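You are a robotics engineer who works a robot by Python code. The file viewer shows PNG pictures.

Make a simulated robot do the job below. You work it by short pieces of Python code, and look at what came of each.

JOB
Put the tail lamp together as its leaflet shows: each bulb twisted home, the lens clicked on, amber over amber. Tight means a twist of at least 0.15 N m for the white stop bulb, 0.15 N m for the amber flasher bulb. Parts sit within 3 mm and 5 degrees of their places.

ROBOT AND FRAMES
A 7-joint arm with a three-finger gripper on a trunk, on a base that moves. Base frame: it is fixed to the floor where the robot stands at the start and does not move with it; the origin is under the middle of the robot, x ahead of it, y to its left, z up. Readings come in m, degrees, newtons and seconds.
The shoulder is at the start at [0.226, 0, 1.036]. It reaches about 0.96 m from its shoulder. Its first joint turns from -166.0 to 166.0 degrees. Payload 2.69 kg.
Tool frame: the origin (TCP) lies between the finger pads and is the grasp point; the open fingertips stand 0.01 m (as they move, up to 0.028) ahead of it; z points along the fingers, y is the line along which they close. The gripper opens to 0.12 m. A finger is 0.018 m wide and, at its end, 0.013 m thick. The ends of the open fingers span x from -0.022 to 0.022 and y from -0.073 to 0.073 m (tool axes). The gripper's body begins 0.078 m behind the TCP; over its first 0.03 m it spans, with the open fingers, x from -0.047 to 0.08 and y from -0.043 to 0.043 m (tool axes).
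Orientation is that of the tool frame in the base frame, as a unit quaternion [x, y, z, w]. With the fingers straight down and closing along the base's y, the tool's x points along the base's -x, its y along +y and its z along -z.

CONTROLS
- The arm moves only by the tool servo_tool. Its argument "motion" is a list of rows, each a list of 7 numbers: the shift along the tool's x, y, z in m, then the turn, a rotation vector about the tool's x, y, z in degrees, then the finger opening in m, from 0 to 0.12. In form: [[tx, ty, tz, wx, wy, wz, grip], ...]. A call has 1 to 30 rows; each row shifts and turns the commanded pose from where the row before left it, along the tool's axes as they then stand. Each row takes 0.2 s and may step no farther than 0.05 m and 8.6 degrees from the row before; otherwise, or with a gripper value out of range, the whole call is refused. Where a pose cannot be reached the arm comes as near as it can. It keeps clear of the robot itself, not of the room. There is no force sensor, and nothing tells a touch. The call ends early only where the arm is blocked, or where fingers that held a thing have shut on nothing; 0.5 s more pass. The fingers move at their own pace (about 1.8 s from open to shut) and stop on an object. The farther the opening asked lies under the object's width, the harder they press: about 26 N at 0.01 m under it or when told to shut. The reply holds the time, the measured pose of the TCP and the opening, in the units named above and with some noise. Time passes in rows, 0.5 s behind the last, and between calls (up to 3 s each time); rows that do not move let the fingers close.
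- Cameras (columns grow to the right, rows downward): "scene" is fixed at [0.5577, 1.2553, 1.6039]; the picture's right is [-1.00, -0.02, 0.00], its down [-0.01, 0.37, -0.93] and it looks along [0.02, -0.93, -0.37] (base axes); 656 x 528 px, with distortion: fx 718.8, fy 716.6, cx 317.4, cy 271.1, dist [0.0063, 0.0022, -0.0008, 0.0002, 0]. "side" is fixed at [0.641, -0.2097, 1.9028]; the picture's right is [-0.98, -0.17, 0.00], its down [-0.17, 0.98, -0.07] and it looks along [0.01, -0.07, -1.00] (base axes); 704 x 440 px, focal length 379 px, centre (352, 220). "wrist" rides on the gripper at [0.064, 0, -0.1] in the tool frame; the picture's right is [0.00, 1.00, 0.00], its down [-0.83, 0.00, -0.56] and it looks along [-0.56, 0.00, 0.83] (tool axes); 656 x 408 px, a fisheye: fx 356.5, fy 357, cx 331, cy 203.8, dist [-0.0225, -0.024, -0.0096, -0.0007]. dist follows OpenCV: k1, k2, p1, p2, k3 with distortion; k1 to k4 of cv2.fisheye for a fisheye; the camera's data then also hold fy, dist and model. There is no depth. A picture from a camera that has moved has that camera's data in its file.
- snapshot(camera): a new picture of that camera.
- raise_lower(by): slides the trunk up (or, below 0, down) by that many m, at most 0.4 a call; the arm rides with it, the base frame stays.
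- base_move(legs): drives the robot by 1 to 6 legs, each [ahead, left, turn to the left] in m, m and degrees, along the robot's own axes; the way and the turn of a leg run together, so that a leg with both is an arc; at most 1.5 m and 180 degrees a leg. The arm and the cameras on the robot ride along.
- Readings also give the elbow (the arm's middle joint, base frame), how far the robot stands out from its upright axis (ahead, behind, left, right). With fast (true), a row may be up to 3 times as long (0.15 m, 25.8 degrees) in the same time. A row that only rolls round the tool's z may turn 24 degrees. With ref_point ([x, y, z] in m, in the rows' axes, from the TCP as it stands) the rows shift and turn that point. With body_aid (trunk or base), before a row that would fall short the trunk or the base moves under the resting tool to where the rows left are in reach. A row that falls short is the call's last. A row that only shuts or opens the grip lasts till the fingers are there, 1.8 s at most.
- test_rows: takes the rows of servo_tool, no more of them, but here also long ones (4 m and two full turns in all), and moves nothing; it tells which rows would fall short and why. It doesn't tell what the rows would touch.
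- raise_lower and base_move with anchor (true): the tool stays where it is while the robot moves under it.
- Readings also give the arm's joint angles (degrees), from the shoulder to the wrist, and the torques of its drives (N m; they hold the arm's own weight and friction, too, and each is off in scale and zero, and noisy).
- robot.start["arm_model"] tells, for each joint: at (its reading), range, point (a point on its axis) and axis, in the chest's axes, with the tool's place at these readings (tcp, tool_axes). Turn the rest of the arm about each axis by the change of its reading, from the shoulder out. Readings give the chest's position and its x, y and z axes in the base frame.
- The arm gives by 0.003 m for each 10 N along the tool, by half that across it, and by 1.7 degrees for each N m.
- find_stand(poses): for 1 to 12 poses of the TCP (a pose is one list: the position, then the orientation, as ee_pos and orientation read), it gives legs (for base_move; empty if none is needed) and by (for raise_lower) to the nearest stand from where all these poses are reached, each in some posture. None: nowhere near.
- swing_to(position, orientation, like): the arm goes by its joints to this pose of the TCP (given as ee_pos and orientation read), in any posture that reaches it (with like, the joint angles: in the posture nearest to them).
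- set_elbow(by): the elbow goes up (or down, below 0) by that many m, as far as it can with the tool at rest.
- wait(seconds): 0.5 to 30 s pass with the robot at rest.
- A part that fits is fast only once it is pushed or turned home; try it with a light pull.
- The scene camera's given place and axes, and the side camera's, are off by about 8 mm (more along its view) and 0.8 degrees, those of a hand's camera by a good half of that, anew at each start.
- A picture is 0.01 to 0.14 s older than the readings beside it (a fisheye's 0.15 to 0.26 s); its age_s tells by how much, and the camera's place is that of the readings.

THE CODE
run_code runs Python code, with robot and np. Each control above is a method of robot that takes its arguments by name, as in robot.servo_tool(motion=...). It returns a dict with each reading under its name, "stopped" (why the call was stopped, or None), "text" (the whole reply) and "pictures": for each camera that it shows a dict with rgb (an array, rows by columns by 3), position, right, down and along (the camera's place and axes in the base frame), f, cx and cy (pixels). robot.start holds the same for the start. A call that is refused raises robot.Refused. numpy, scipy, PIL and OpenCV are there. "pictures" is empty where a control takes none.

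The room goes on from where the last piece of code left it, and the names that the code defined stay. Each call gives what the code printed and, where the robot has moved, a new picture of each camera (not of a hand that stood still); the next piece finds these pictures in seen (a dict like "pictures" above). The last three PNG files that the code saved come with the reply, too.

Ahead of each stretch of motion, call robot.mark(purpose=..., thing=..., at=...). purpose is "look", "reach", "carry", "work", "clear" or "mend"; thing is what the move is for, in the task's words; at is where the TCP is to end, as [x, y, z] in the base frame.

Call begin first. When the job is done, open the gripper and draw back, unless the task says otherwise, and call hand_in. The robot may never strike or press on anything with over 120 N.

Request:
begin()

```text
The code runs in /workdir/runs/start0.
time: 0.0
ee_pos: [0.3435, -0.4146, 1.0733]
orientation: [0.0, 1.0, -0.001, 0.0]
width: 0.12
joint angles: [18.4, 110.4, 64.3, 101.6, 63.4, 109.2, 50.7]
joint torques: [0.28, 12.45, -11.94, -4.76, -0.2, -0.07, -0.11]
elbow: [0.5304, -0.1338, 1.1755]
trunk travel left (down, up): [-0.613, 0.0]
robot x, y, heading: [-0.0014, -0.0018, -0.1]
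stands out: [0.603, 0.306, 0.306, 0.496]
chest position: [0.1252, -0.0003, 1.0361]
chest axes: [[1.0, 0.0, 0.0], [0.0, 1.0, 0.0], [0.0, 0.0, 1.0]]
at 0 s; pictures: scene, wrist, side
```

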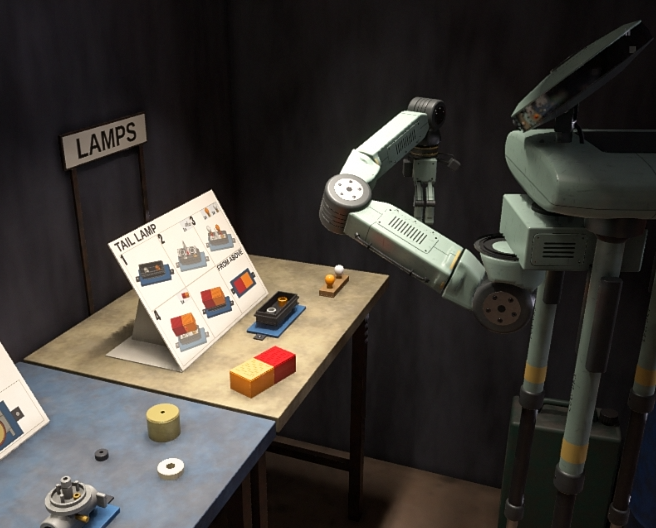

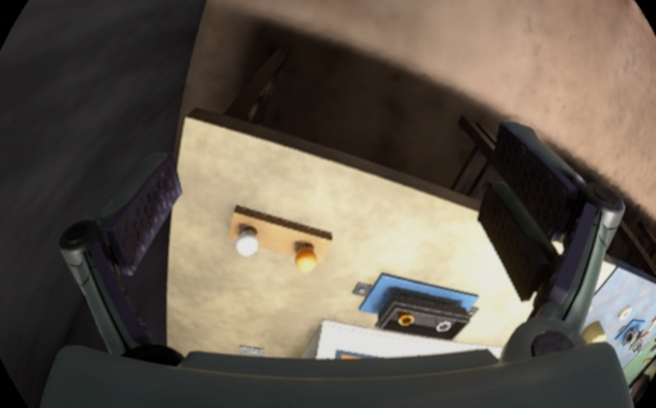

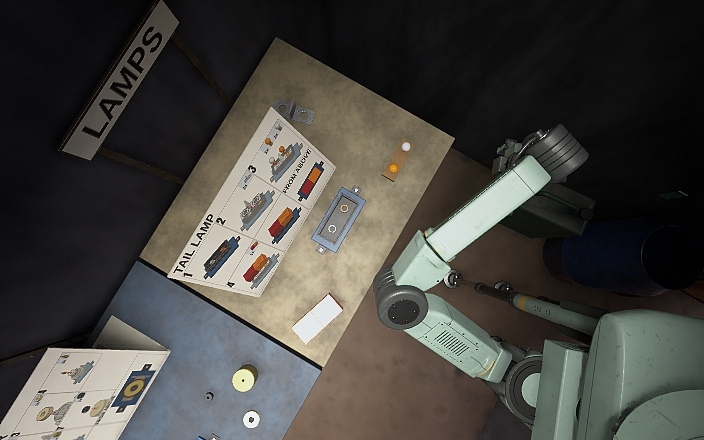

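```python
from PIL import Image
import cv2
print(robot.start.keys())
print(robot.start['arm_model'])
P=robot.start['pictures']
for k,v in P.items():
    print(k,{a:b for a,b in v.items() if a!='rgb'})
def crop(img,box,s,name):
    im=Image.fromarray(img).crop(box); im=im.resize((int(im.width*s),int(im.height*s)),Image.LANCZOS); im.save(name)
crop(P['scene']['rgb'],(100,180,290,380),5,'a.png')
crop(P['side']['rgb'],(160,90,350,310),5,'b.png')
crop(P['side']['rgb'],(280,120,440,360),4,'c.png')
```

```text
dict_keys(['stopped', 'text', 'time', 'ee_pos', 'orientation', 'width', 'joint angles', 'joint torques', 'elbow', 'trunk travel left (down, up)', 'robot x, y, heading', 'stands out', 'chest position', 'chest axes', 'pictures', 'arm_model'])
{'at': [18.41, 110.38, 64.28, 101.57, 63.41, 109.19, 50.75], 'range': [[-164.0, 164.0], [-66.0, 124.0], [-147.0, 147.0], [2.0, 147.0], [-164.0, 164.0], [-115.0, 115.0], [-172.0, 172.0]], 'point': [[0.1, 0.0, 0.1], [0.1, 0.0, 0.0], [0.1961, -0.032, 0.0376], [0.4051, -0.1351, 0.1397], [0.364, -0.2353, 0.1925], [0.2177, -0.4143, 0.273], [0.2177, -0.4143, 0.203]], 'axis': [[0.0, 0.0, -1.0], [-0.3159, -0.9488, 0.0], [0.8894, -0.2961, 0.3482], [0.1605, -0.5109, -0.8445], [-0.5976, -0.7313, 0.3288], [0.7743, -0.6328, 0.0], [0.0, 0.0, -1.0]], 'slides': [False, False, False, False, False, False, False], 'tcp': [0.2177, -0.4143, 0.0376], 'tool_axes': [[-1.0, 0.0001, 0.0], [0.0001, 1.0, 0.0], [0.0, 0.0, -1.0]]}
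scene {'position': array([0.5577, 1.2553, 1.6039]), 'right': array([-0.9997, -0.0234,  0.    ]), 'down': array([-0.0087,  0.3732, -0.9277]), 'along': array([ 0.0217, -0.9275, -0.3733]), 'f': 718.8, 'cx': 317.4, 'cy': 271.1, 'fy': 716.6, 'dist': array([ 0.0063,  0.0022, -0.0008,  0.0002,  0.    ]), 'model': 'radial', 'age_s': 0.03}
wrist {'position': array([ 0.2795, -0.4141,  1.1729]), 'right': array([-0.0038,  1.    ,  0.0015]), 'down': array([0.8313, 0.0023, 0.5559]), 'along': array([ 0.5559,  0.0034, -0.8313]), 'f': 356.5, 'cx': 331.0, 'cy': 203.8, 'fy': 357.0, 'dist': array([-0.0225, -0.024 , -0.0096, -0.0007]), 'model': 'fisheye', 'age_s': 0.199}
side {'position': array([ 0.641 , -0.2097,  1.9028]), 'right': array([-0.985 , -0.1726,  0.    ]), 'down': array([-0.1722,  0.9827, -0.0675]), 'along': array([ 0.0117, -0.0665, -0.9977]), 'f': 379.3, 'cx': 352.0, 'cy': 220.0, 'age_s': 0.042}
at 0 s; pictures: a.png, b.png, c.png
```

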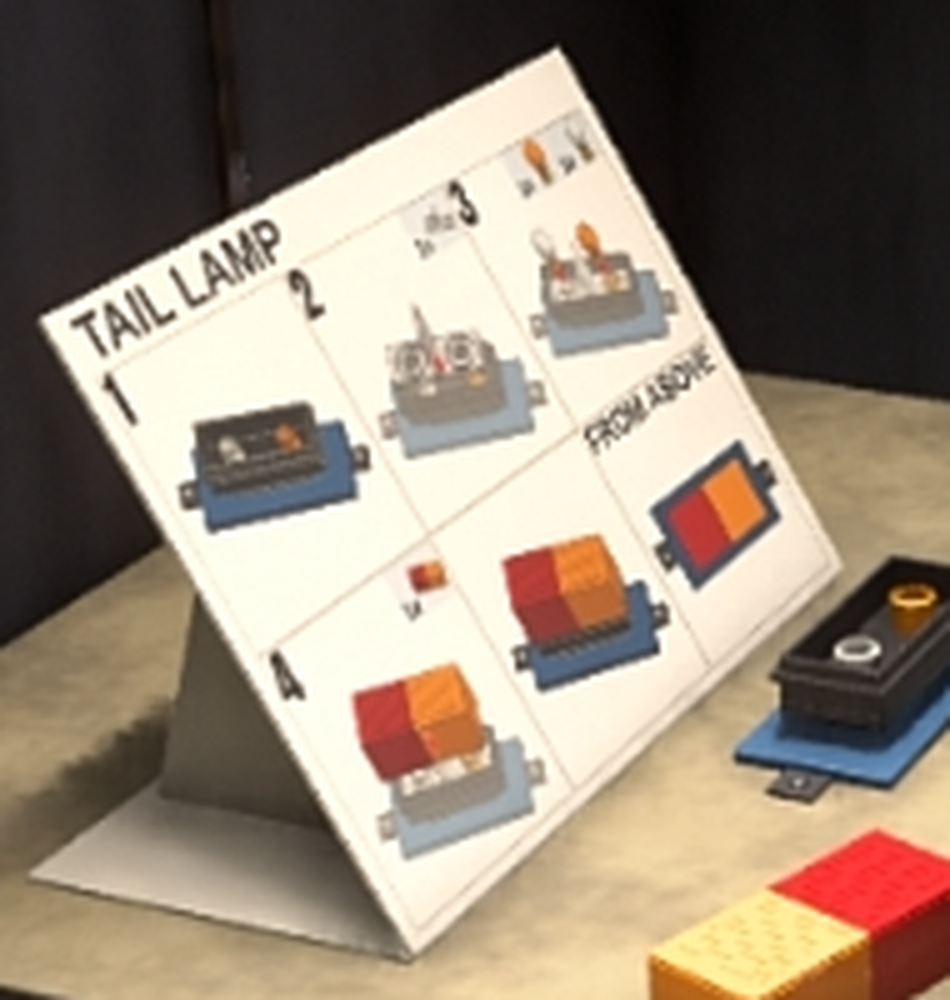

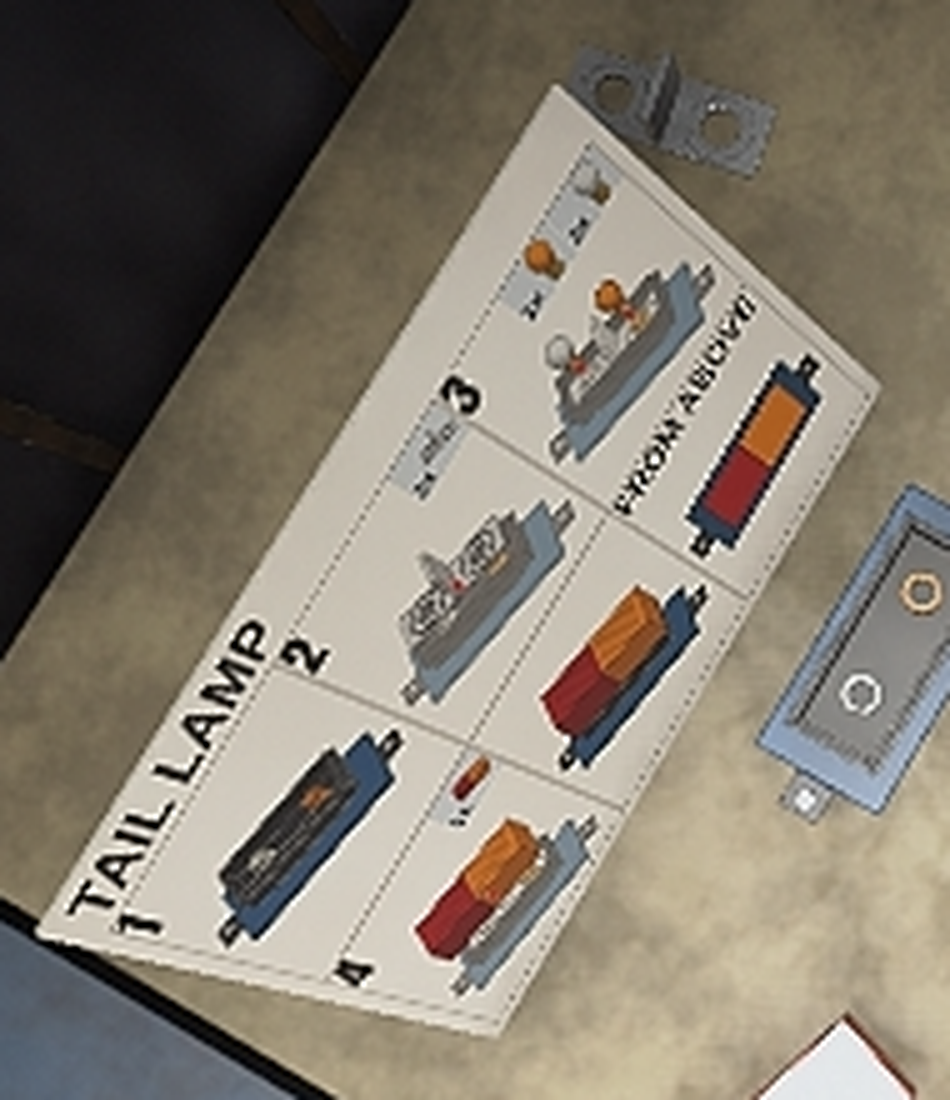

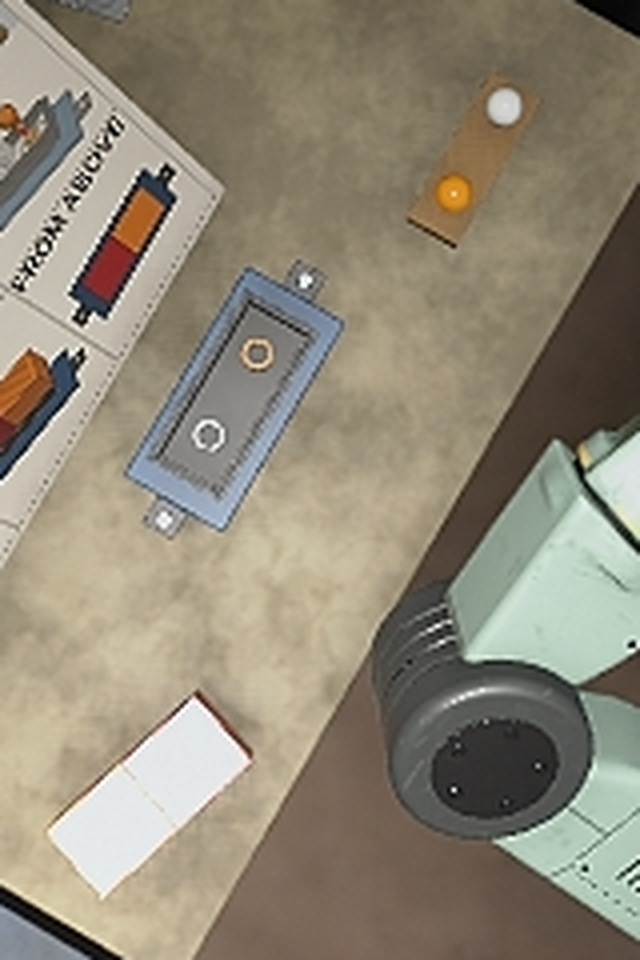

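```python
from scipy.spatial.transform import Rotation as Rot
from scipy.optimize import least_squares
def snap(cam,n=1):
    acc=[]
    for i in range(n):
        r=robot.snapshot(camera=cam); p=r['pictures'][cam]; acc.append(p['rgb'].astype(float))
    p=dict(p); p['rgb']=np.clip(np.mean(acc,0)+.5,0,255).astype(np.uint8); p['fl']=np.mean(acc,0)
    return p
def ray(p,uv):
    K=np.array([[p['f'],0,p['cx']],[0,p.get('fy',p['f']),p['cy']],[0,0,1.]])
    pt=np.array(uv,float).reshape(1,1,2)
    if p.get('model')=='fisheye': n=cv2.fisheye.undistortPoints(pt,K,np.array(p['dist']))[0,0]
    elif 'dist' in p: n=cv2.undistortPoints(pt,K,np.array(p['dist']))[0,0]
    else: n=np.array([(uv[0]-p['cx'])/p['f'],(uv[1]-p['cy'])/p['f']])
    d=n[0]*p['right']+n[1]*p['down']+p['along']; return np.array(p['position']),d/np.linalg.norm(d)
def proj(p,X):
    X=np.atleast_2d(X)-p['position']; c=np.stack([X@p['right'],X@p['down'],X@p['along']],1)
    K=np.array([[p['f'],0,p['cx']],[0,p.get('fy',p['f']),p['cy']],[0,0,1.]])
    if p.get('model')=='fisheye': o=cv2.fisheye.projectPoints(c.reshape(-1,1,3),np.zeros(3),np.zeros(3),K,np.array(p['dist']))[0]
    else: o=cv2.projectPoints(c,np.zeros(3),np.zeros(3),K,np.array(p.get('dist',np.zeros(5)),float))[0]
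    return o.reshape(-1,2)
def onz(p,uv,z):
    o,d=ray(p,uv); return o+d*(z-o[2])/d[2]
def tri(obs):
    A=np.zeros((3,3));b=np.zeros(3);R=[]
    for p,uv in obs:
        o,d=ray(p,uv);M=np.eye(3)-np.outer(d,d);A+=M;b+=M@o;R.append((M,o))
    X=np.linalg.solve(A,b);return X,[round(float(np.linalg.norm(M@(X-o))),4) for M,o in R]
r=robot.snapshot(camera='side'); print(r['text'])
S0=snap('side',8);C0=snap('scene',8);W0=snap('wrist',8)
print(robot.snapshot(camera='side')['text'])
def grid(img,box,s,name,step=10,gain=1.0,pts=None):
    from PIL import ImageDraw
    img=np.clip(img.astype(float)*gain,0,255).astype(np.uint8)
    im=Image.fromarray(img).crop(box); im=im.resize((int(im.width*s),int(im.height*s)),Image.BICUBIC)
    d=ImageDraw.Draw(im)
    for x in range((box[0]//step+1)*step,box[2],step):
        X=(x-box[0]+.5)*s; d.line([X,0,X,8],fill=(0,255,0)); d.text((X+2,8),str(x),fill=(0,255,0))
        for y in range((box[1]//step+1)*step,box[3],step):
            Y=(y-box[1]+.5)*s; d.ellipse([X-1,Y-1,X+1,Y+1],fill=(0,255,0))
    for y in range((box[1]//step+1)*step,box[3],step):
        Y=(y-box[1]+.5)*s; d.line([0,Y,8,Y],fill=(0,255,0)); d.text((10,Y-4),str(y),fill=(0,255,0))
    if pts is not None:
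        for u,v in pts:
            X=(u-box[0]+.5)*s;Y=(v-box[1]+.5)*s; d.ellipse([X-1.5,Y-1.5,X+1.5,Y+1.5],fill=(255,0,255))
    im.save(name)
grid(S0['rgb'],(265,90,325,135),16,'a.png',gain=1.6)
grid(C0['rgb'],(220,255,360,405),7,'b.png')
grid(W0['rgb'],(220,195,490,370),4,'c.png',step=20)
```

```text
taken
taken
at 0 s; pictures: a.png, b.png, c.png
```

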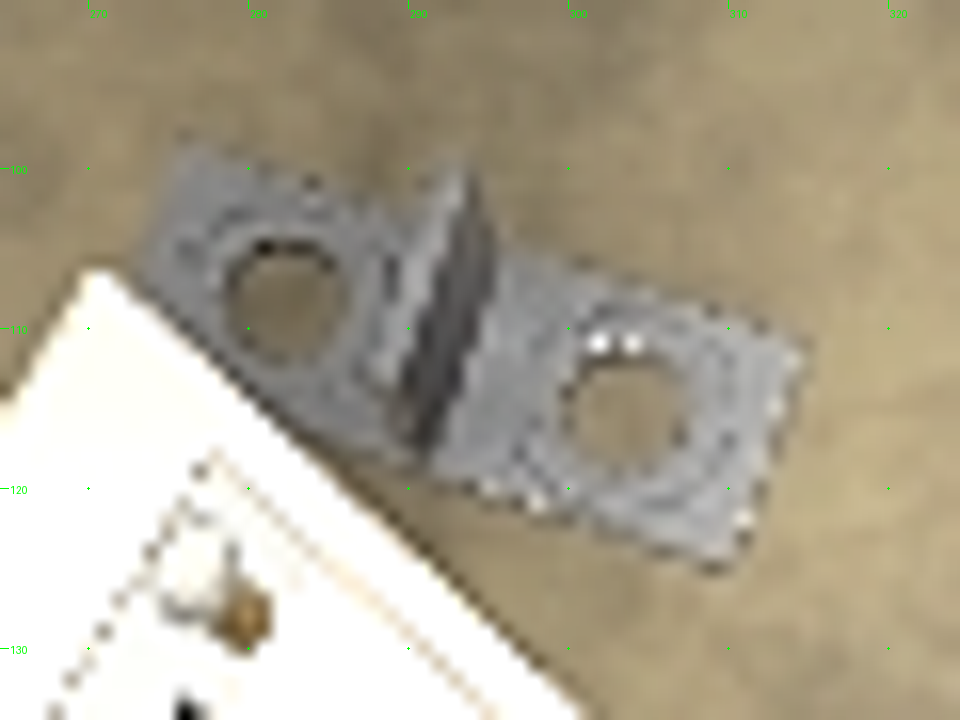

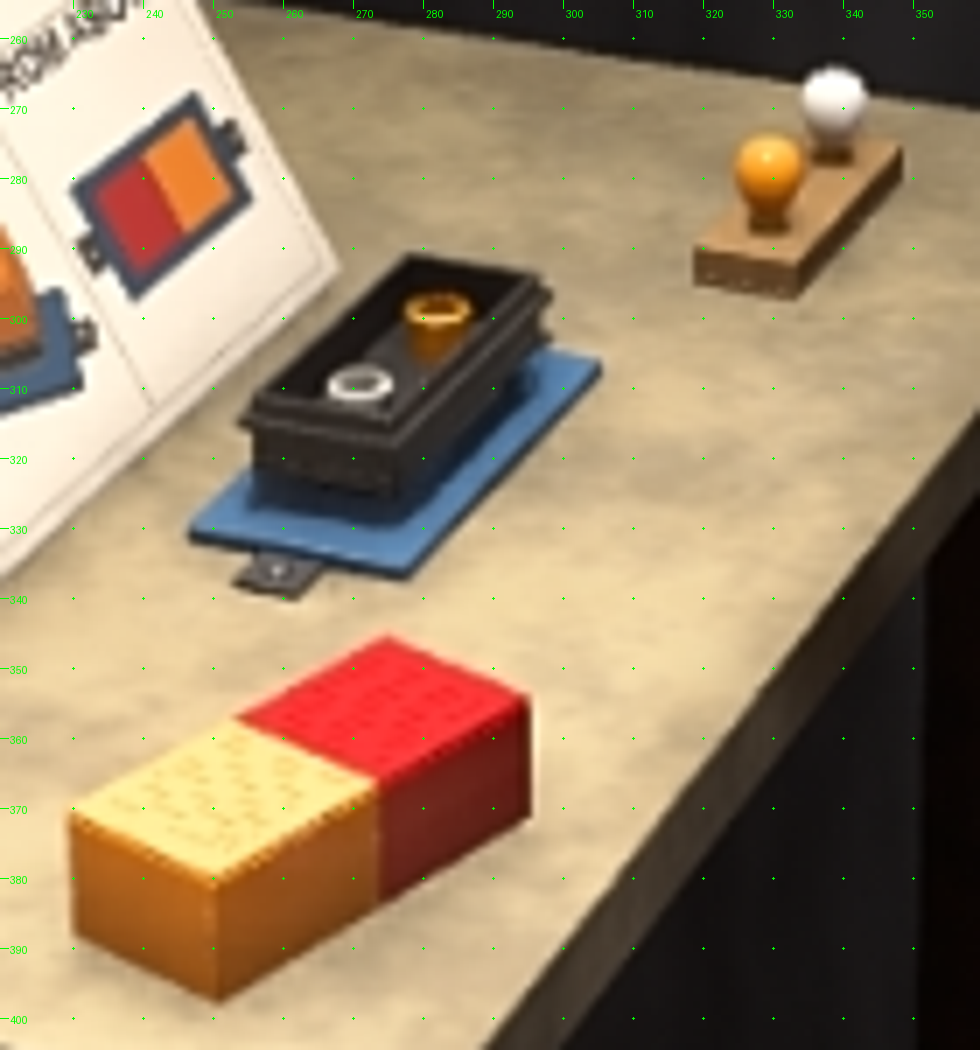

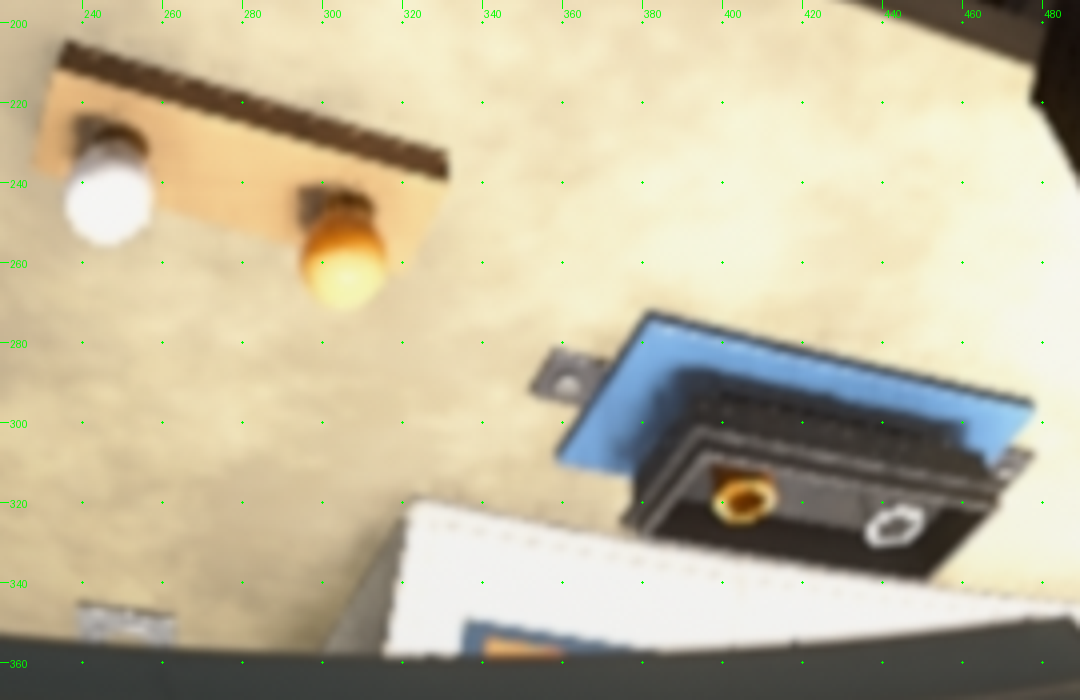

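```python
grid(S0['rgb'],(305,178,375,260),12,'a.png')
grid(S0['rgb'],(372,125,462,190),11,'b.png')
grid(S0['rgb'],(250,280,350,375),10,'c.png')
```

```text
at 0 s; pictures: a.png, b.png, c.png
```

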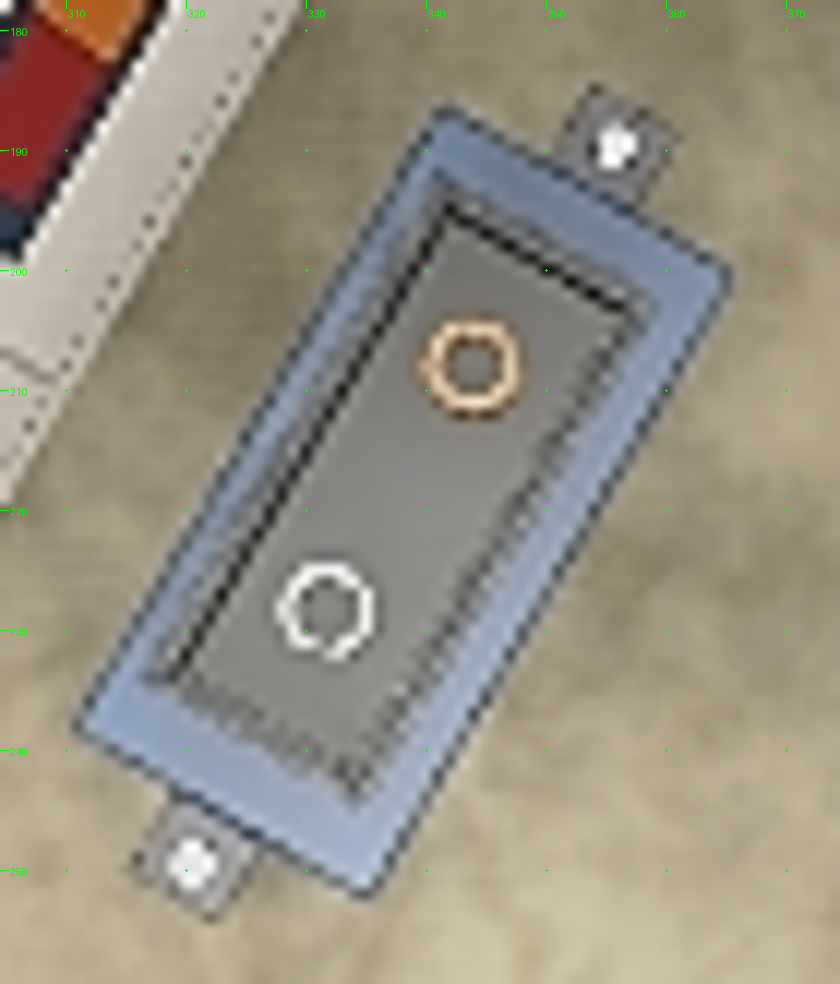

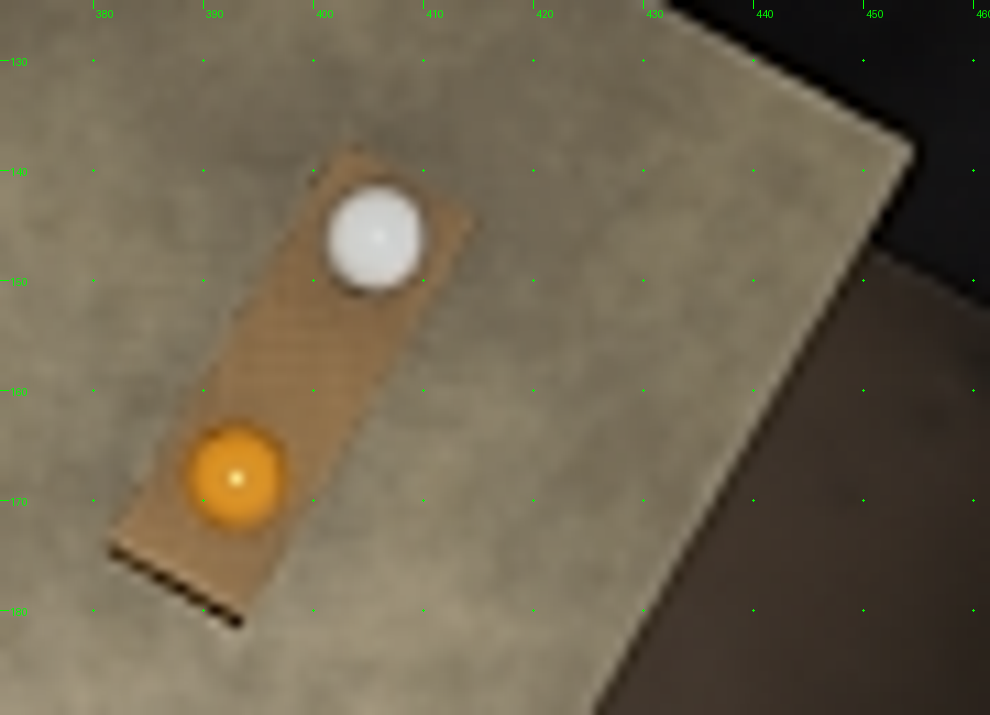

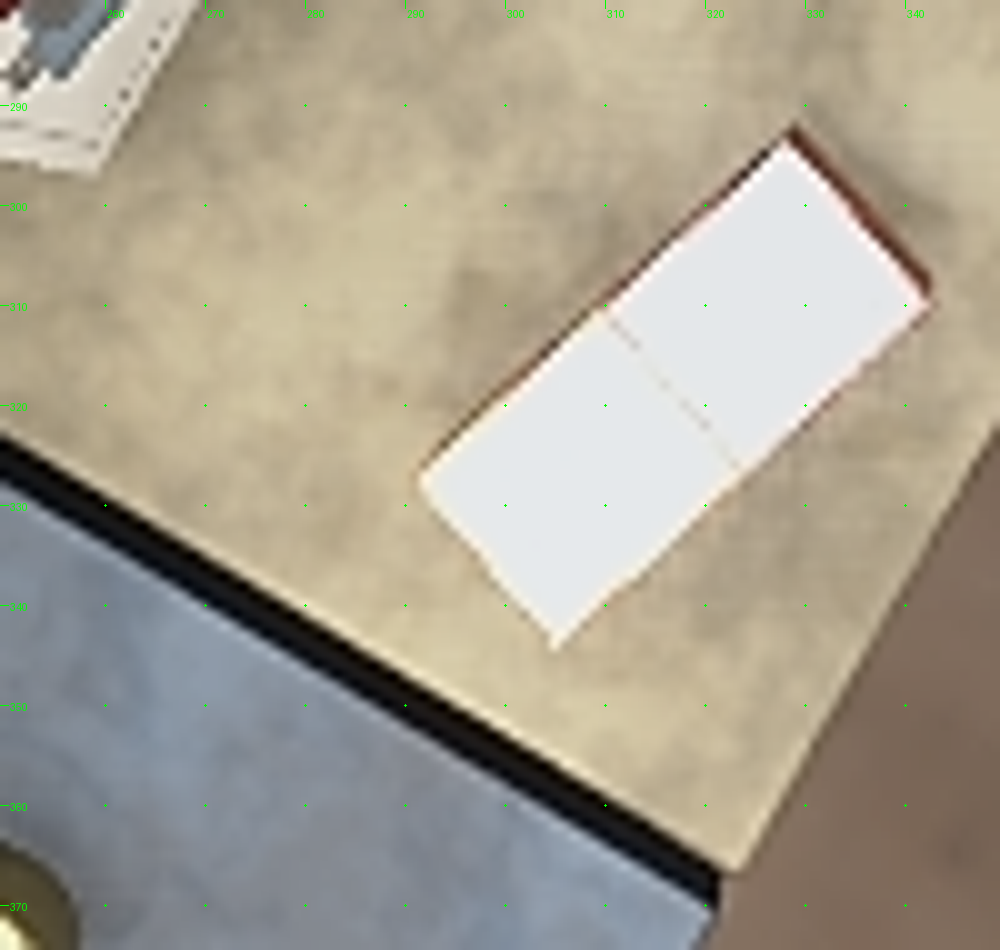

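```python
OB={
'sA':[(S0,(343.9,207.9)),(C0,(281.9,298.6)),(W0,(405.8,319.5))],
'sW':[(S0,(331.7,228.3)),(C0,(270.9,309.2)),(W0,(443.2,326.2))],
'scrA':[(S0,(355.8,189.7)),(W0,(361.5,290.3))],
'scrW':[(S0,(320.4,249.4)),(C0,(259.1,335.9))],
'blAL':[(S0,(341.5,186.0)),(W0,(358.8,309.5))],
'blAR':[(S0,(365.9,200.0)),(C0,(305.4,306.2)),(W0,(382,273.8))],
'blWR':[(S0,(335.3,252.5)),(C0,(277.8,336.1)),(W0,(478,296.5))],
'blWL':[(S0,(310.6,238.1)),(C0,(246.5,330.4))],
'bW':[(S0,(405.7,146.1)),(C0,(338.6,268.7)),(W0,(246.7,244.5))],
'bA':[(S0,(393.0,167.8)),(C0,(329.4,278.8)),(W0,(305.5,261))],
'tc1':[(S0,(454.8,138.0)),(C0,(389.5,275.5)),(W0,(186,117))],
'tc2':[(S0,(323.5,366.7)),(C0,(277,421.5))],
'lRL':[(S0,(328.2,293.5)),(C0,(274.6,345.2))],
'lRR':[(S0,(342.7,309.8)),(C0,(295.2,354.1))],
'lAR':[(S0,(305.0,344.5)),(C0,(250.5,380.5))],
'lAL':[(S0,(291.1,327.7)),(C0,(229.2,370.9))],
'lf1':[(S0,(335.7,166.7)),(C0,(268.2,292.9)),(W0,(323,319))],
'lf2':[(S0,(259.3,296.8)),(C0,(182.5,371))],
'lf3':[(S0,(270.7,106.3)),(C0,(211,189))],
'lf4':[(S0,(167,276.5)),(C0,(107.3,243))],
}
np.set_printoptions(precision=4,suppress=True,linewidth=150)
for k,o in OB.items(): print(k,*tri(o))
Image.fromarray(W0['rgb']).resize((1312,816),Image.BICUBIC).save('a.png')
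grid(C0['rgb'],(385,85,485,235),7,'b.png',gain=2)
grid(S0['rgb'],(480,110,600,210),8,'c.png',gain=1.5)
```

```text
sA [ 0.6755 -0.3101  0.8886] [0.0063, 0.0129, 0.014]
sW [ 0.6976 -0.2504  0.8884] [0.0066, 0.0125, 0.0139]
scrA [ 0.6579 -0.3686  0.8286] [0.0, 0.0]
scrW [ 0.7233 -0.1849  0.8656] [0.0009, 0.0009]
blAL [ 0.6996 -0.3709  0.8306] [0.0008, 0.0008]
blAR [ 0.6198 -0.3457  0.8535] [0.0067, 0.0126, 0.0141]
blWR [ 0.678  -0.1885  0.8514] [0.0075, 0.0114, 0.0132]
blWL [ 0.7548 -0.2106  0.8662] [0.0011, 0.0011]
bW [ 0.5383 -0.5048  0.8905] [0.0073, 0.0124, 0.0136]
bA [ 0.5626 -0.4409  0.8882] [0.0072, 0.0119, 0.013]
tc1 [ 0.4007 -0.5597  0.8549] [0.008, 0.0074, 0.0111]
tc2 [0.6598 0.1267 0.8478] [0.0009, 0.0009]
lRL [ 0.6795 -0.0761  0.9   ] [0.0013, 0.0013]
lRR [ 0.6347 -0.041   0.8985] [0.0014, 0.0014]
lAR [0.7153 0.0637 0.8973] [0.0019, 0.0019]
lAL [0.7599 0.0278 0.8971] [0.0008, 0.0008]
lf1 [ 0.7192 -0.4242  0.852 ] [0.007, 0.0139, 0.0149]
lf2 [ 0.8648 -0.03    0.8622] [0.0, 0.0]
lf3 [ 0.8601 -0.4666  1.1279] [0.0015, 0.0015]
lf4 [ 1.005  -0.082   1.1212] [0.002, 0.002]
at 0 s; pictures: a.png, b.png, c.png
```

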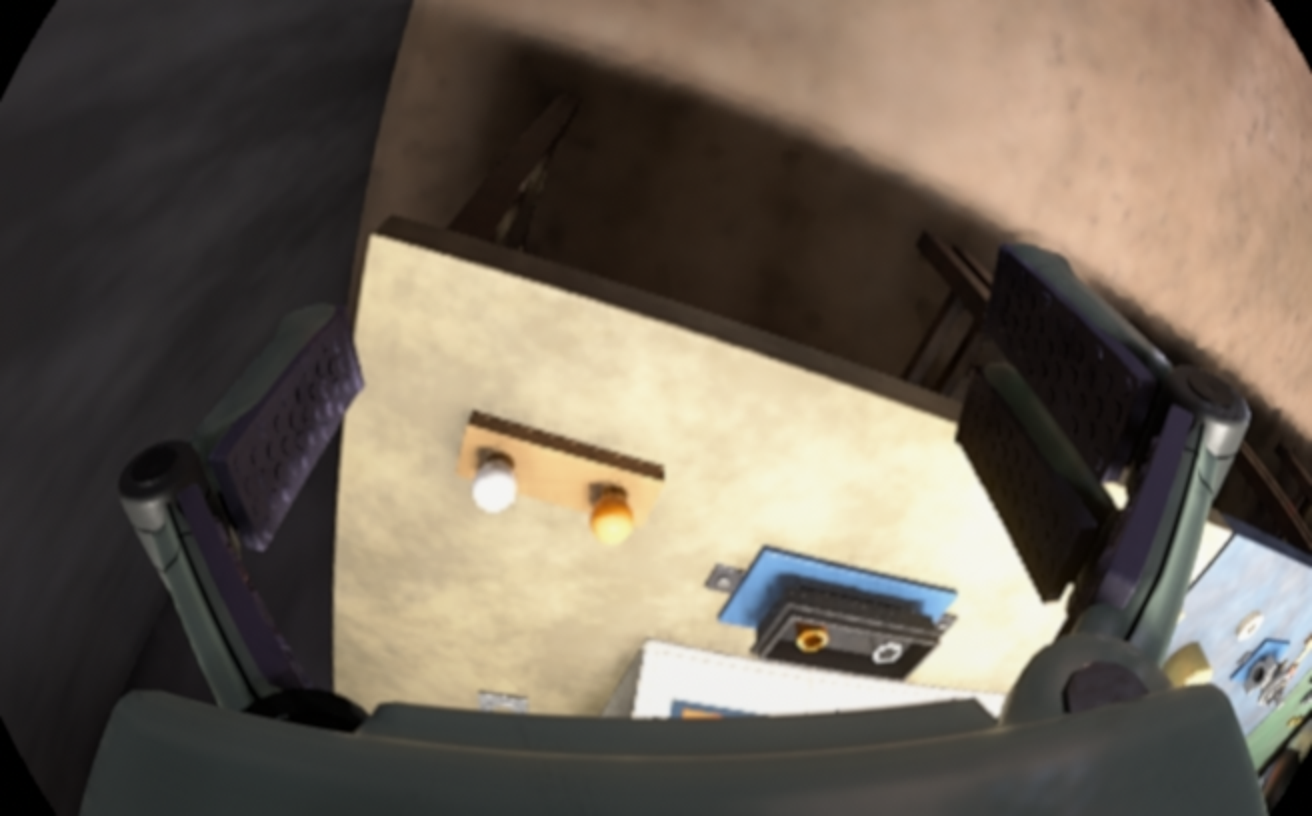

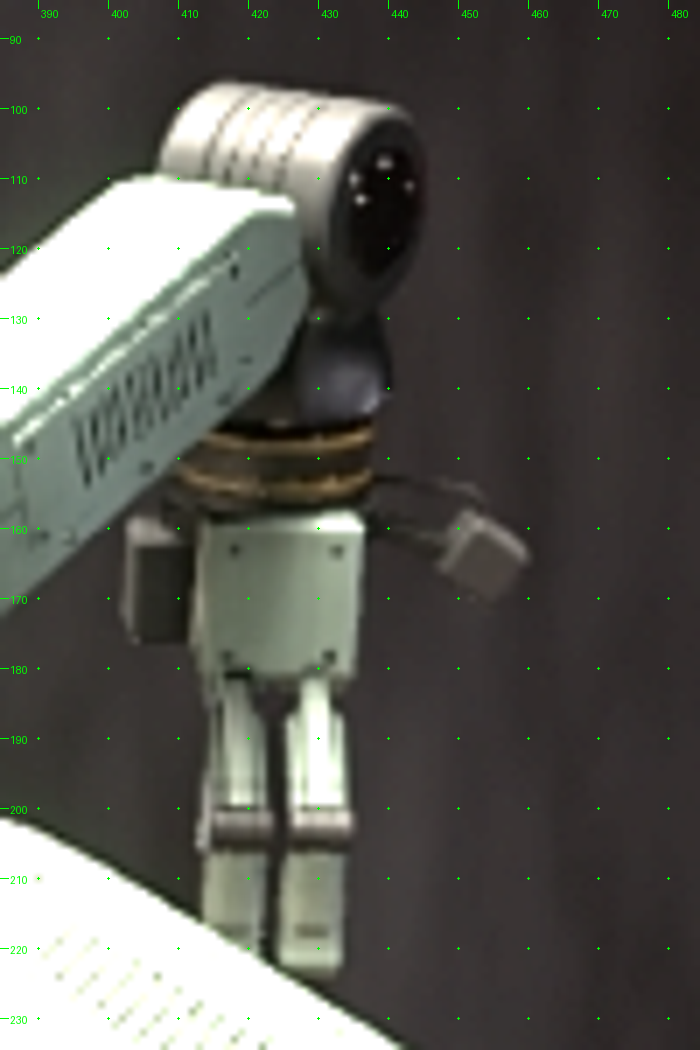

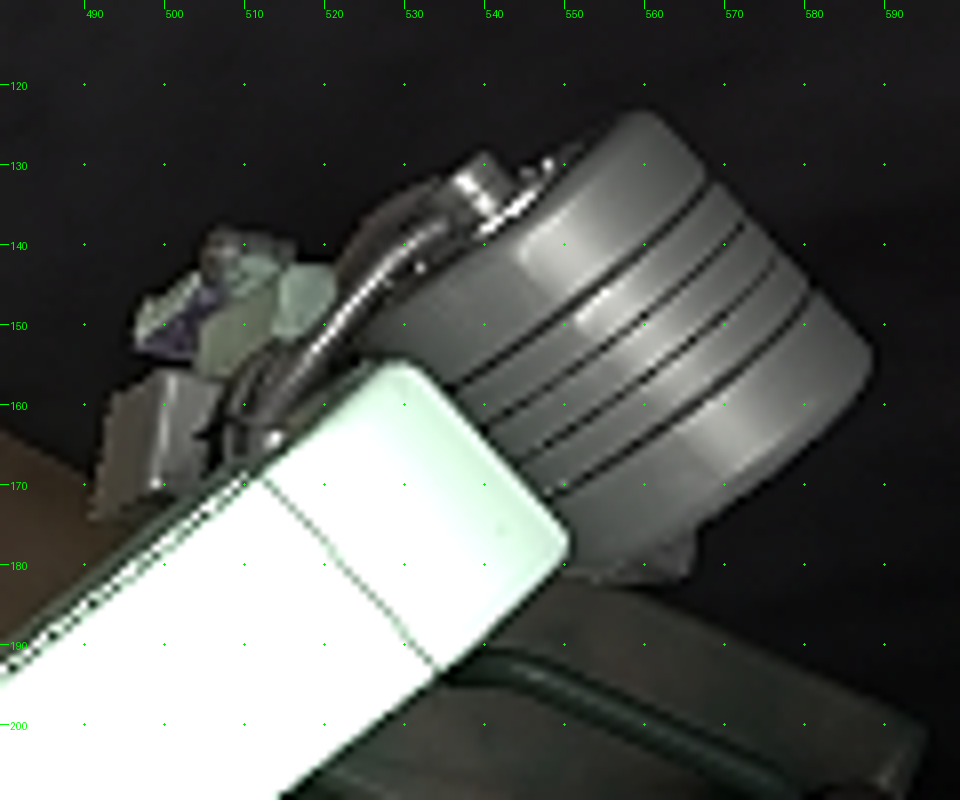

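```python
for i in range(3):
    r=robot.snapshot(camera='wrist'); print(r.keys(), r['pictures']['wrist']['position'],r['pictures']['wrist']['right'])
S0['cam']='side';C0['cam']='scene';W0['cam']='wrist'
CAL={'side':np.zeros(6),'scene':np.zeros(6),'wrist':np.zeros(6)}
def cor(p,c=None):
    if c is None: c=CAL[p['cam']]
    R=np.stack([p['right'],p['down'],p['along']],1)
    U,_,Vt=np.linalg.svd(R);R=U@Vt
    R2=R@Rot.from_rotvec(c[3:6]).as_matrix()
    q=dict(p); q['position']=p['position']+R@c[:3]; q['right'],q['down'],q['along']=R2.T
    return q
print(proj(C0,np.array([0.3305,-0.3416,1.0633])), proj(S0,np.array([0.3435,-0.4746,1.0633])))
KN=[(C0,(428.7,223.0),np.array([0.3305,-0.3416,1.0633]),1.0),(S0,(500.3,153.7),np.array([0.3435,-0.4746,1.0633]),1.0)]
LEVEL=[['sA','sW'],['scrA','scrW'],['blAL','blAR','blWR','blWL'],['bW','bA'],['tc1','tc2'],['lRL','lRR','lAR','lAL'],['lf1','lf2'],['lf3','lf4']]
def bundle(OB,KN,LEVEL,extra=None):
    names=list(OB); X0=np.array([tri([(cor(o[0]),o[1]) for o in OB[n]])[0] for n in names])
    def unpack(x): return {'side':x[:6],'scene':x[6:12],'wrist':x[12:18]},dict(zip(names,x[18:].reshape(-1,3)))
    def f(x):
        c,X=unpack(x); res=[]; cache={}
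        def cc(p):
            if id(p) not in cache: cache[id(p)]=cor(p,c[p['cam']])
            return cache[id(p)]
        for n in names:
            for o in OB[n]: res+=list((proj(cc(o[0]),X[n])[0]-o[1])/(o[2] if len(o)>2 else 0.6))
        for p,uv,Y,s in KN: res+=list((proj(cc(p),Y)[0]-uv)/s)
        for g in LEVEL:
            z=np.array([X[n][2] for n in g]); res+=list((z-z.mean())/0.0004)
        for k,s in (('side',1),('scene',1),('wrist',.55)):
            res+=list(c[k][:3]/(s*np.array([.006,.006,.01])))+list(c[k][3:]/(s*np.radians(.6)))
        if extra: res+=list(extra(X))
        return np.array(res)
    s=least_squares(f,np.r_[CAL['side'],CAL['scene'],CAL['wrist'],X0.ravel()],loss='soft_l1',f_scale=2,x_scale=0.01)
    c,X=unpack(s.x); cov=np.linalg.inv(s.jac.T@s.jac); sd=np.sqrt(np.diag(cov))
    print('cost',s.cost,len(s.fun)-len(s.x))
    for i,k in enumerate(c): print(k,c[k][:3],np.degrees(c[k][3:]),'sd',sd[6*i:6*i+3],np.degrees(sd[6*i+3:6*i+6]))
    for i,n in enumerate(names): print(n,X[n],sd[18+3*i:21+3*i],[np.round(proj(cor(o[0],c[o[0]['cam']]),X[n])[0]-o[1],1).tolist() for o in OB[n]])
    return c,X
c,X=bundle(OB,KN,LEVEL); CAL.update(c)
zt=X['tc1'][2]
for n,uv,z in [('h1',(282.4,108.3),zt+.003),('h2',(303.5,115.3),zt+.003),('c1',(315.3,110.7),zt+.003),('c2',(310,125.3),zt+.003),('c3',(276.3,97.8),zt+.003),('fin_b1',(291,118.5),zt+.003),('fin_b2',(296,104.5),zt+.003)]:
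    print(n,onz(cor(S0),uv,z))
print(onz(cor(W0),(238.5,345),zt),onz(cor(W0),(263,348),zt))
for h in (.02,.03,.04,.05): print(h,onz(cor(S0),(293.3,99),zt+h),onz(cor(S0),(288.2,113.7),zt+h))
```

```text
dict_keys(['stopped', 'text', 'taken', 'pictures']) [ 0.2795 -0.4141  1.1729] [-0.0038  1.      0.0015]
dict_keys(['stopped', 'text', 'taken', 'pictures']) [ 0.2795 -0.4141  1.1729] [-0.0038  1.      0.0015]
dict_keys(['stopped', 'text', 'taken', 'pictures']) [ 0.2795 -0.4141  1.1729] [-0.0038  1.      0.0015]
[[430.744  231.5804]] [[502.8638 152.1203]]
cost 6.548599832038154 60
side [ 0.0022 -0.0011  0.0005] [ 0.0404  0.2599 -0.2812] sd [0.0047 0.0048 0.0049] [0.3016 0.2771 0.2304]
scene [ 0.0019 -0.001  -0.0015] [-0.7923  0.0843 -0.2465] sd [0.0053 0.0044 0.0088] [0.1607 0.1741 0.3367]
wrist [ 0.0001  0.0006 -0.0039] [-0.183  -0.0988  0.2211] sd [0.0025 0.0025 0.0028] [0.2902 0.2699 0.2339]
sA [ 0.6742 -0.3093  0.877 ] [0.0026 0.0027 0.0034] [[-0.1, 0.1], [0.3, -0.0], [-0.0, 0.2]]
sW [ 0.6964 -0.2487  0.8771] [0.0027 0.0029 0.0035] [[0.1, 0.2], [-0.1, 0.1], [-0.1, -0.0]]
scrA [ 0.6513 -0.3705  0.8392] [0.0027 0.0027 0.0037] [[0.1, -0.2], [0.1, 0.1]]
scrW [ 0.7189 -0.1871  0.8392] [0.0029 0.0033 0.0037] [[0.1, -0.0], [-0.1, 0.1]]
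blAL [ 0.6932 -0.3724  0.8401] [0.0028 0.0028 0.0035] [[-0.1, 0.2], [-0.1, -0.0]]
blAR [ 0.6184 -0.3451  0.84  ] [0.0024 0.0027 0.0035] [[-0.1, 0.4], [0.5, 0.2], [-0.2, 0.3]]
blWR [ 0.6767 -0.1863  0.8401] [0.0027 0.003  0.0035] [[-0.0, -0.2], [-0.2, -0.0], [0.1, -0.2]]
blWL [ 0.7509 -0.2129  0.84  ] [0.003  0.0033 0.0035] [[0.3, 0.1], [-0.3, -0.2]]
bW [ 0.5374 -0.5094  0.8736] [0.0022 0.0028 0.0033] [[-0.1, -0.3], [0.2, 0.1], [0.1, 0.0]]
bA [ 0.5617 -0.443   0.8736] [0.0022 0.0026 0.0033] [[-0.1, -0.1], [0.0, -0.2], [0.1, -0.1]]
tc1 [ 0.3977 -0.5707  0.829 ] [0.0022 0.0032 0.0034] [[-0.2, -0.2], [-0.4, 0.4], [0.0, -0.2]]
tc2 [0.6537 0.1304 0.8289] [0.0032 0.0041 0.0034] [[-0.5, 0.3], [0.3, -0.4]]
lRL [ 0.6742 -0.0761  0.8764] [0.0028 0.0034 0.0032] [[0.1, -0.1], [-0.0, 0.2]]
lRR [ 0.6287 -0.0403  0.8764] [0.0027 0.0034 0.0032] [[-0.1, 0.0], [0.1, -0.0]]
lAR [0.7097 0.0662 0.8764] [0.0031 0.0039 0.0032] [[0.3, -0.0], [-0.2, 0.1]]
lAL [0.7552 0.0304 0.8763] [0.0032 0.0039 0.0032] [[-0.1, 0.1], [0.0, -0.2]]
lf1 [ 0.7188 -0.4255  0.8384] [0.0028 0.003  0.0038] [[0.2, -0.2], [-0.0, 0.1], [0.1, 0.1]]
lf2 [ 0.8618 -0.0285  0.8384] [0.0036 0.004  0.0038] [[0.0, -0.1], [0.0, 0.1]]
lf3 [ 0.8613 -0.4771  1.1002] [0.0032 0.0031 0.0041] [[0.1, 0.1], [-0.2, -0.3]]
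lf4 [ 1.0051 -0.0806  1.1003] [0.0038 0.0039 0.004 ] [[0.0, -0.1], [-0.0, 0.2]]
h1 [ 0.9016 -0.5663  0.832 ]
h2 [ 0.838  -0.5569  0.832 ]
c1 [ 0.807  -0.5763  0.832 ]
c2 [ 0.8141 -0.5314  0.832 ]
c3 [ 0.9248 -0.5937  0.832 ]
fin_b1 [ 0.8716 -0.5413  0.832 ]
fin_b2 [ 0.8652 -0.5844  0.832 ]
[ 0.818  -0.5802  0.829 ] [ 0.8229 -0.5354  0.829 ]
0.02 [ 0.8721 -0.5928  0.849 ] [ 0.8783 -0.5482  0.849 ]
0.03 [ 0.8699 -0.5892  0.859 ] [ 0.8761 -0.545   0.859 ]
0.04 [ 0.8677 -0.5855  0.869 ] [ 0.8738 -0.5418  0.869 ]
0.05 [ 0.8655 -0.5819  0.879 ] [ 0.8715 -0.5386  0.879 ]
at 0 s; pictures: none, as the robot has not moved
```

```python
U=np.array([np.cos(np.radians(-20)),np.sin(np.radians(-20)),0]);V=np.array([-U[1],U[0],0])
def uv_(X): return np.array([X@U,X@V,X[2]])
for q in [(206,2),(195,55),(184,112)]: 
    Y=onz(cor(W0),q,0);print('wall',Y,uv_(Y))
for q in [(286,48),(462,117)]: 
    Y=onz(cor(W0),q,0);print('leg',Y,uv_(Y))
for q in [(368,457),(500,487)]:
    Y=onz(cor(C0),q,0);print('wall sc',Y,uv_(Y))
g=lambda im,ga=0.5:(255*(im/255.)**ga).astype(np.uint8)
grid(g(S0['rgb']),(400,100,704,440),3,'a.png',step=20)
grid(g(C0['rgb']),(330,180,656,528),3,'b.png',step=20)
def Rdown(xang,tilt=0):
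    a=np.radians(xang); x=np.array([np.cos(a),np.sin(a),0]); z=np.array([0,0,-1.]); R=np.stack([x,np.cross(z,x),z],1)
    return R@Rot.from_euler('y',-tilt,degrees=True).as_matrix()
def Q(R): return list(Rot.from_matrix(R).as_quat())
print(Rdown(-98.4,15))
poses=[[0.87,-0.562,0.865]+Q(Rdown(-98.4,12)),[0.87,-0.562,0.95]+Q(Rdown(-98.4,12)),[0.685,-0.279,0.89]+Q(Rdown(160,12)),[0.537,-0.509,0.875]+Q(Rdown(160)),[0.562,-0.443,0.875]+Q(Rdown(160)),[0.692,-0.005,0.86]+Q(Rdown(142)),[0.692,-0.005,0.86]+Q(Rdown(-38))]
print(robot.find_stand(poses=poses))
```

```text
wall [ 0.2709 -0.8222  0.    ] [ 0.5357 -0.68    0.    ]
wall [ 0.4556 -0.8773  0.    ] [ 0.7282 -0.6686  0.    ]
wall [ 0.6645 -0.9497  0.    ] [ 0.9492 -0.6651  0.    ]
leg [ 0.4572 -0.5584  0.    ] [ 0.6206 -0.3684  0.    ]
leg [0.69  0.066 0.   ] [0.6258 0.298  0.    ]
wall sc [ 0.4177 -0.8595  0.    ] [ 0.6865 -0.6648  0.    ]
wall sc [-0.02   -0.7107  0.    ] [ 0.2243 -0.6746  0.    ]
[[-0.1411 -0.9893  0.0378]
 [-0.9556  0.1461  0.256 ]
 [-0.2588  0.     -0.9659]]
{'stopped': None, 'text': 'legs: [[0.3, -0.225, 0.0], [0.0, 0.0, -15.0]]\nby: -0.2', 'legs': [[0.3, -0.225, 0.0], [0.0, 0.0, -15.0]], 'by': -0.2, 'pictures': {}}
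at 0 s; pictures: scene, wrist, side, a.png, b.png
```

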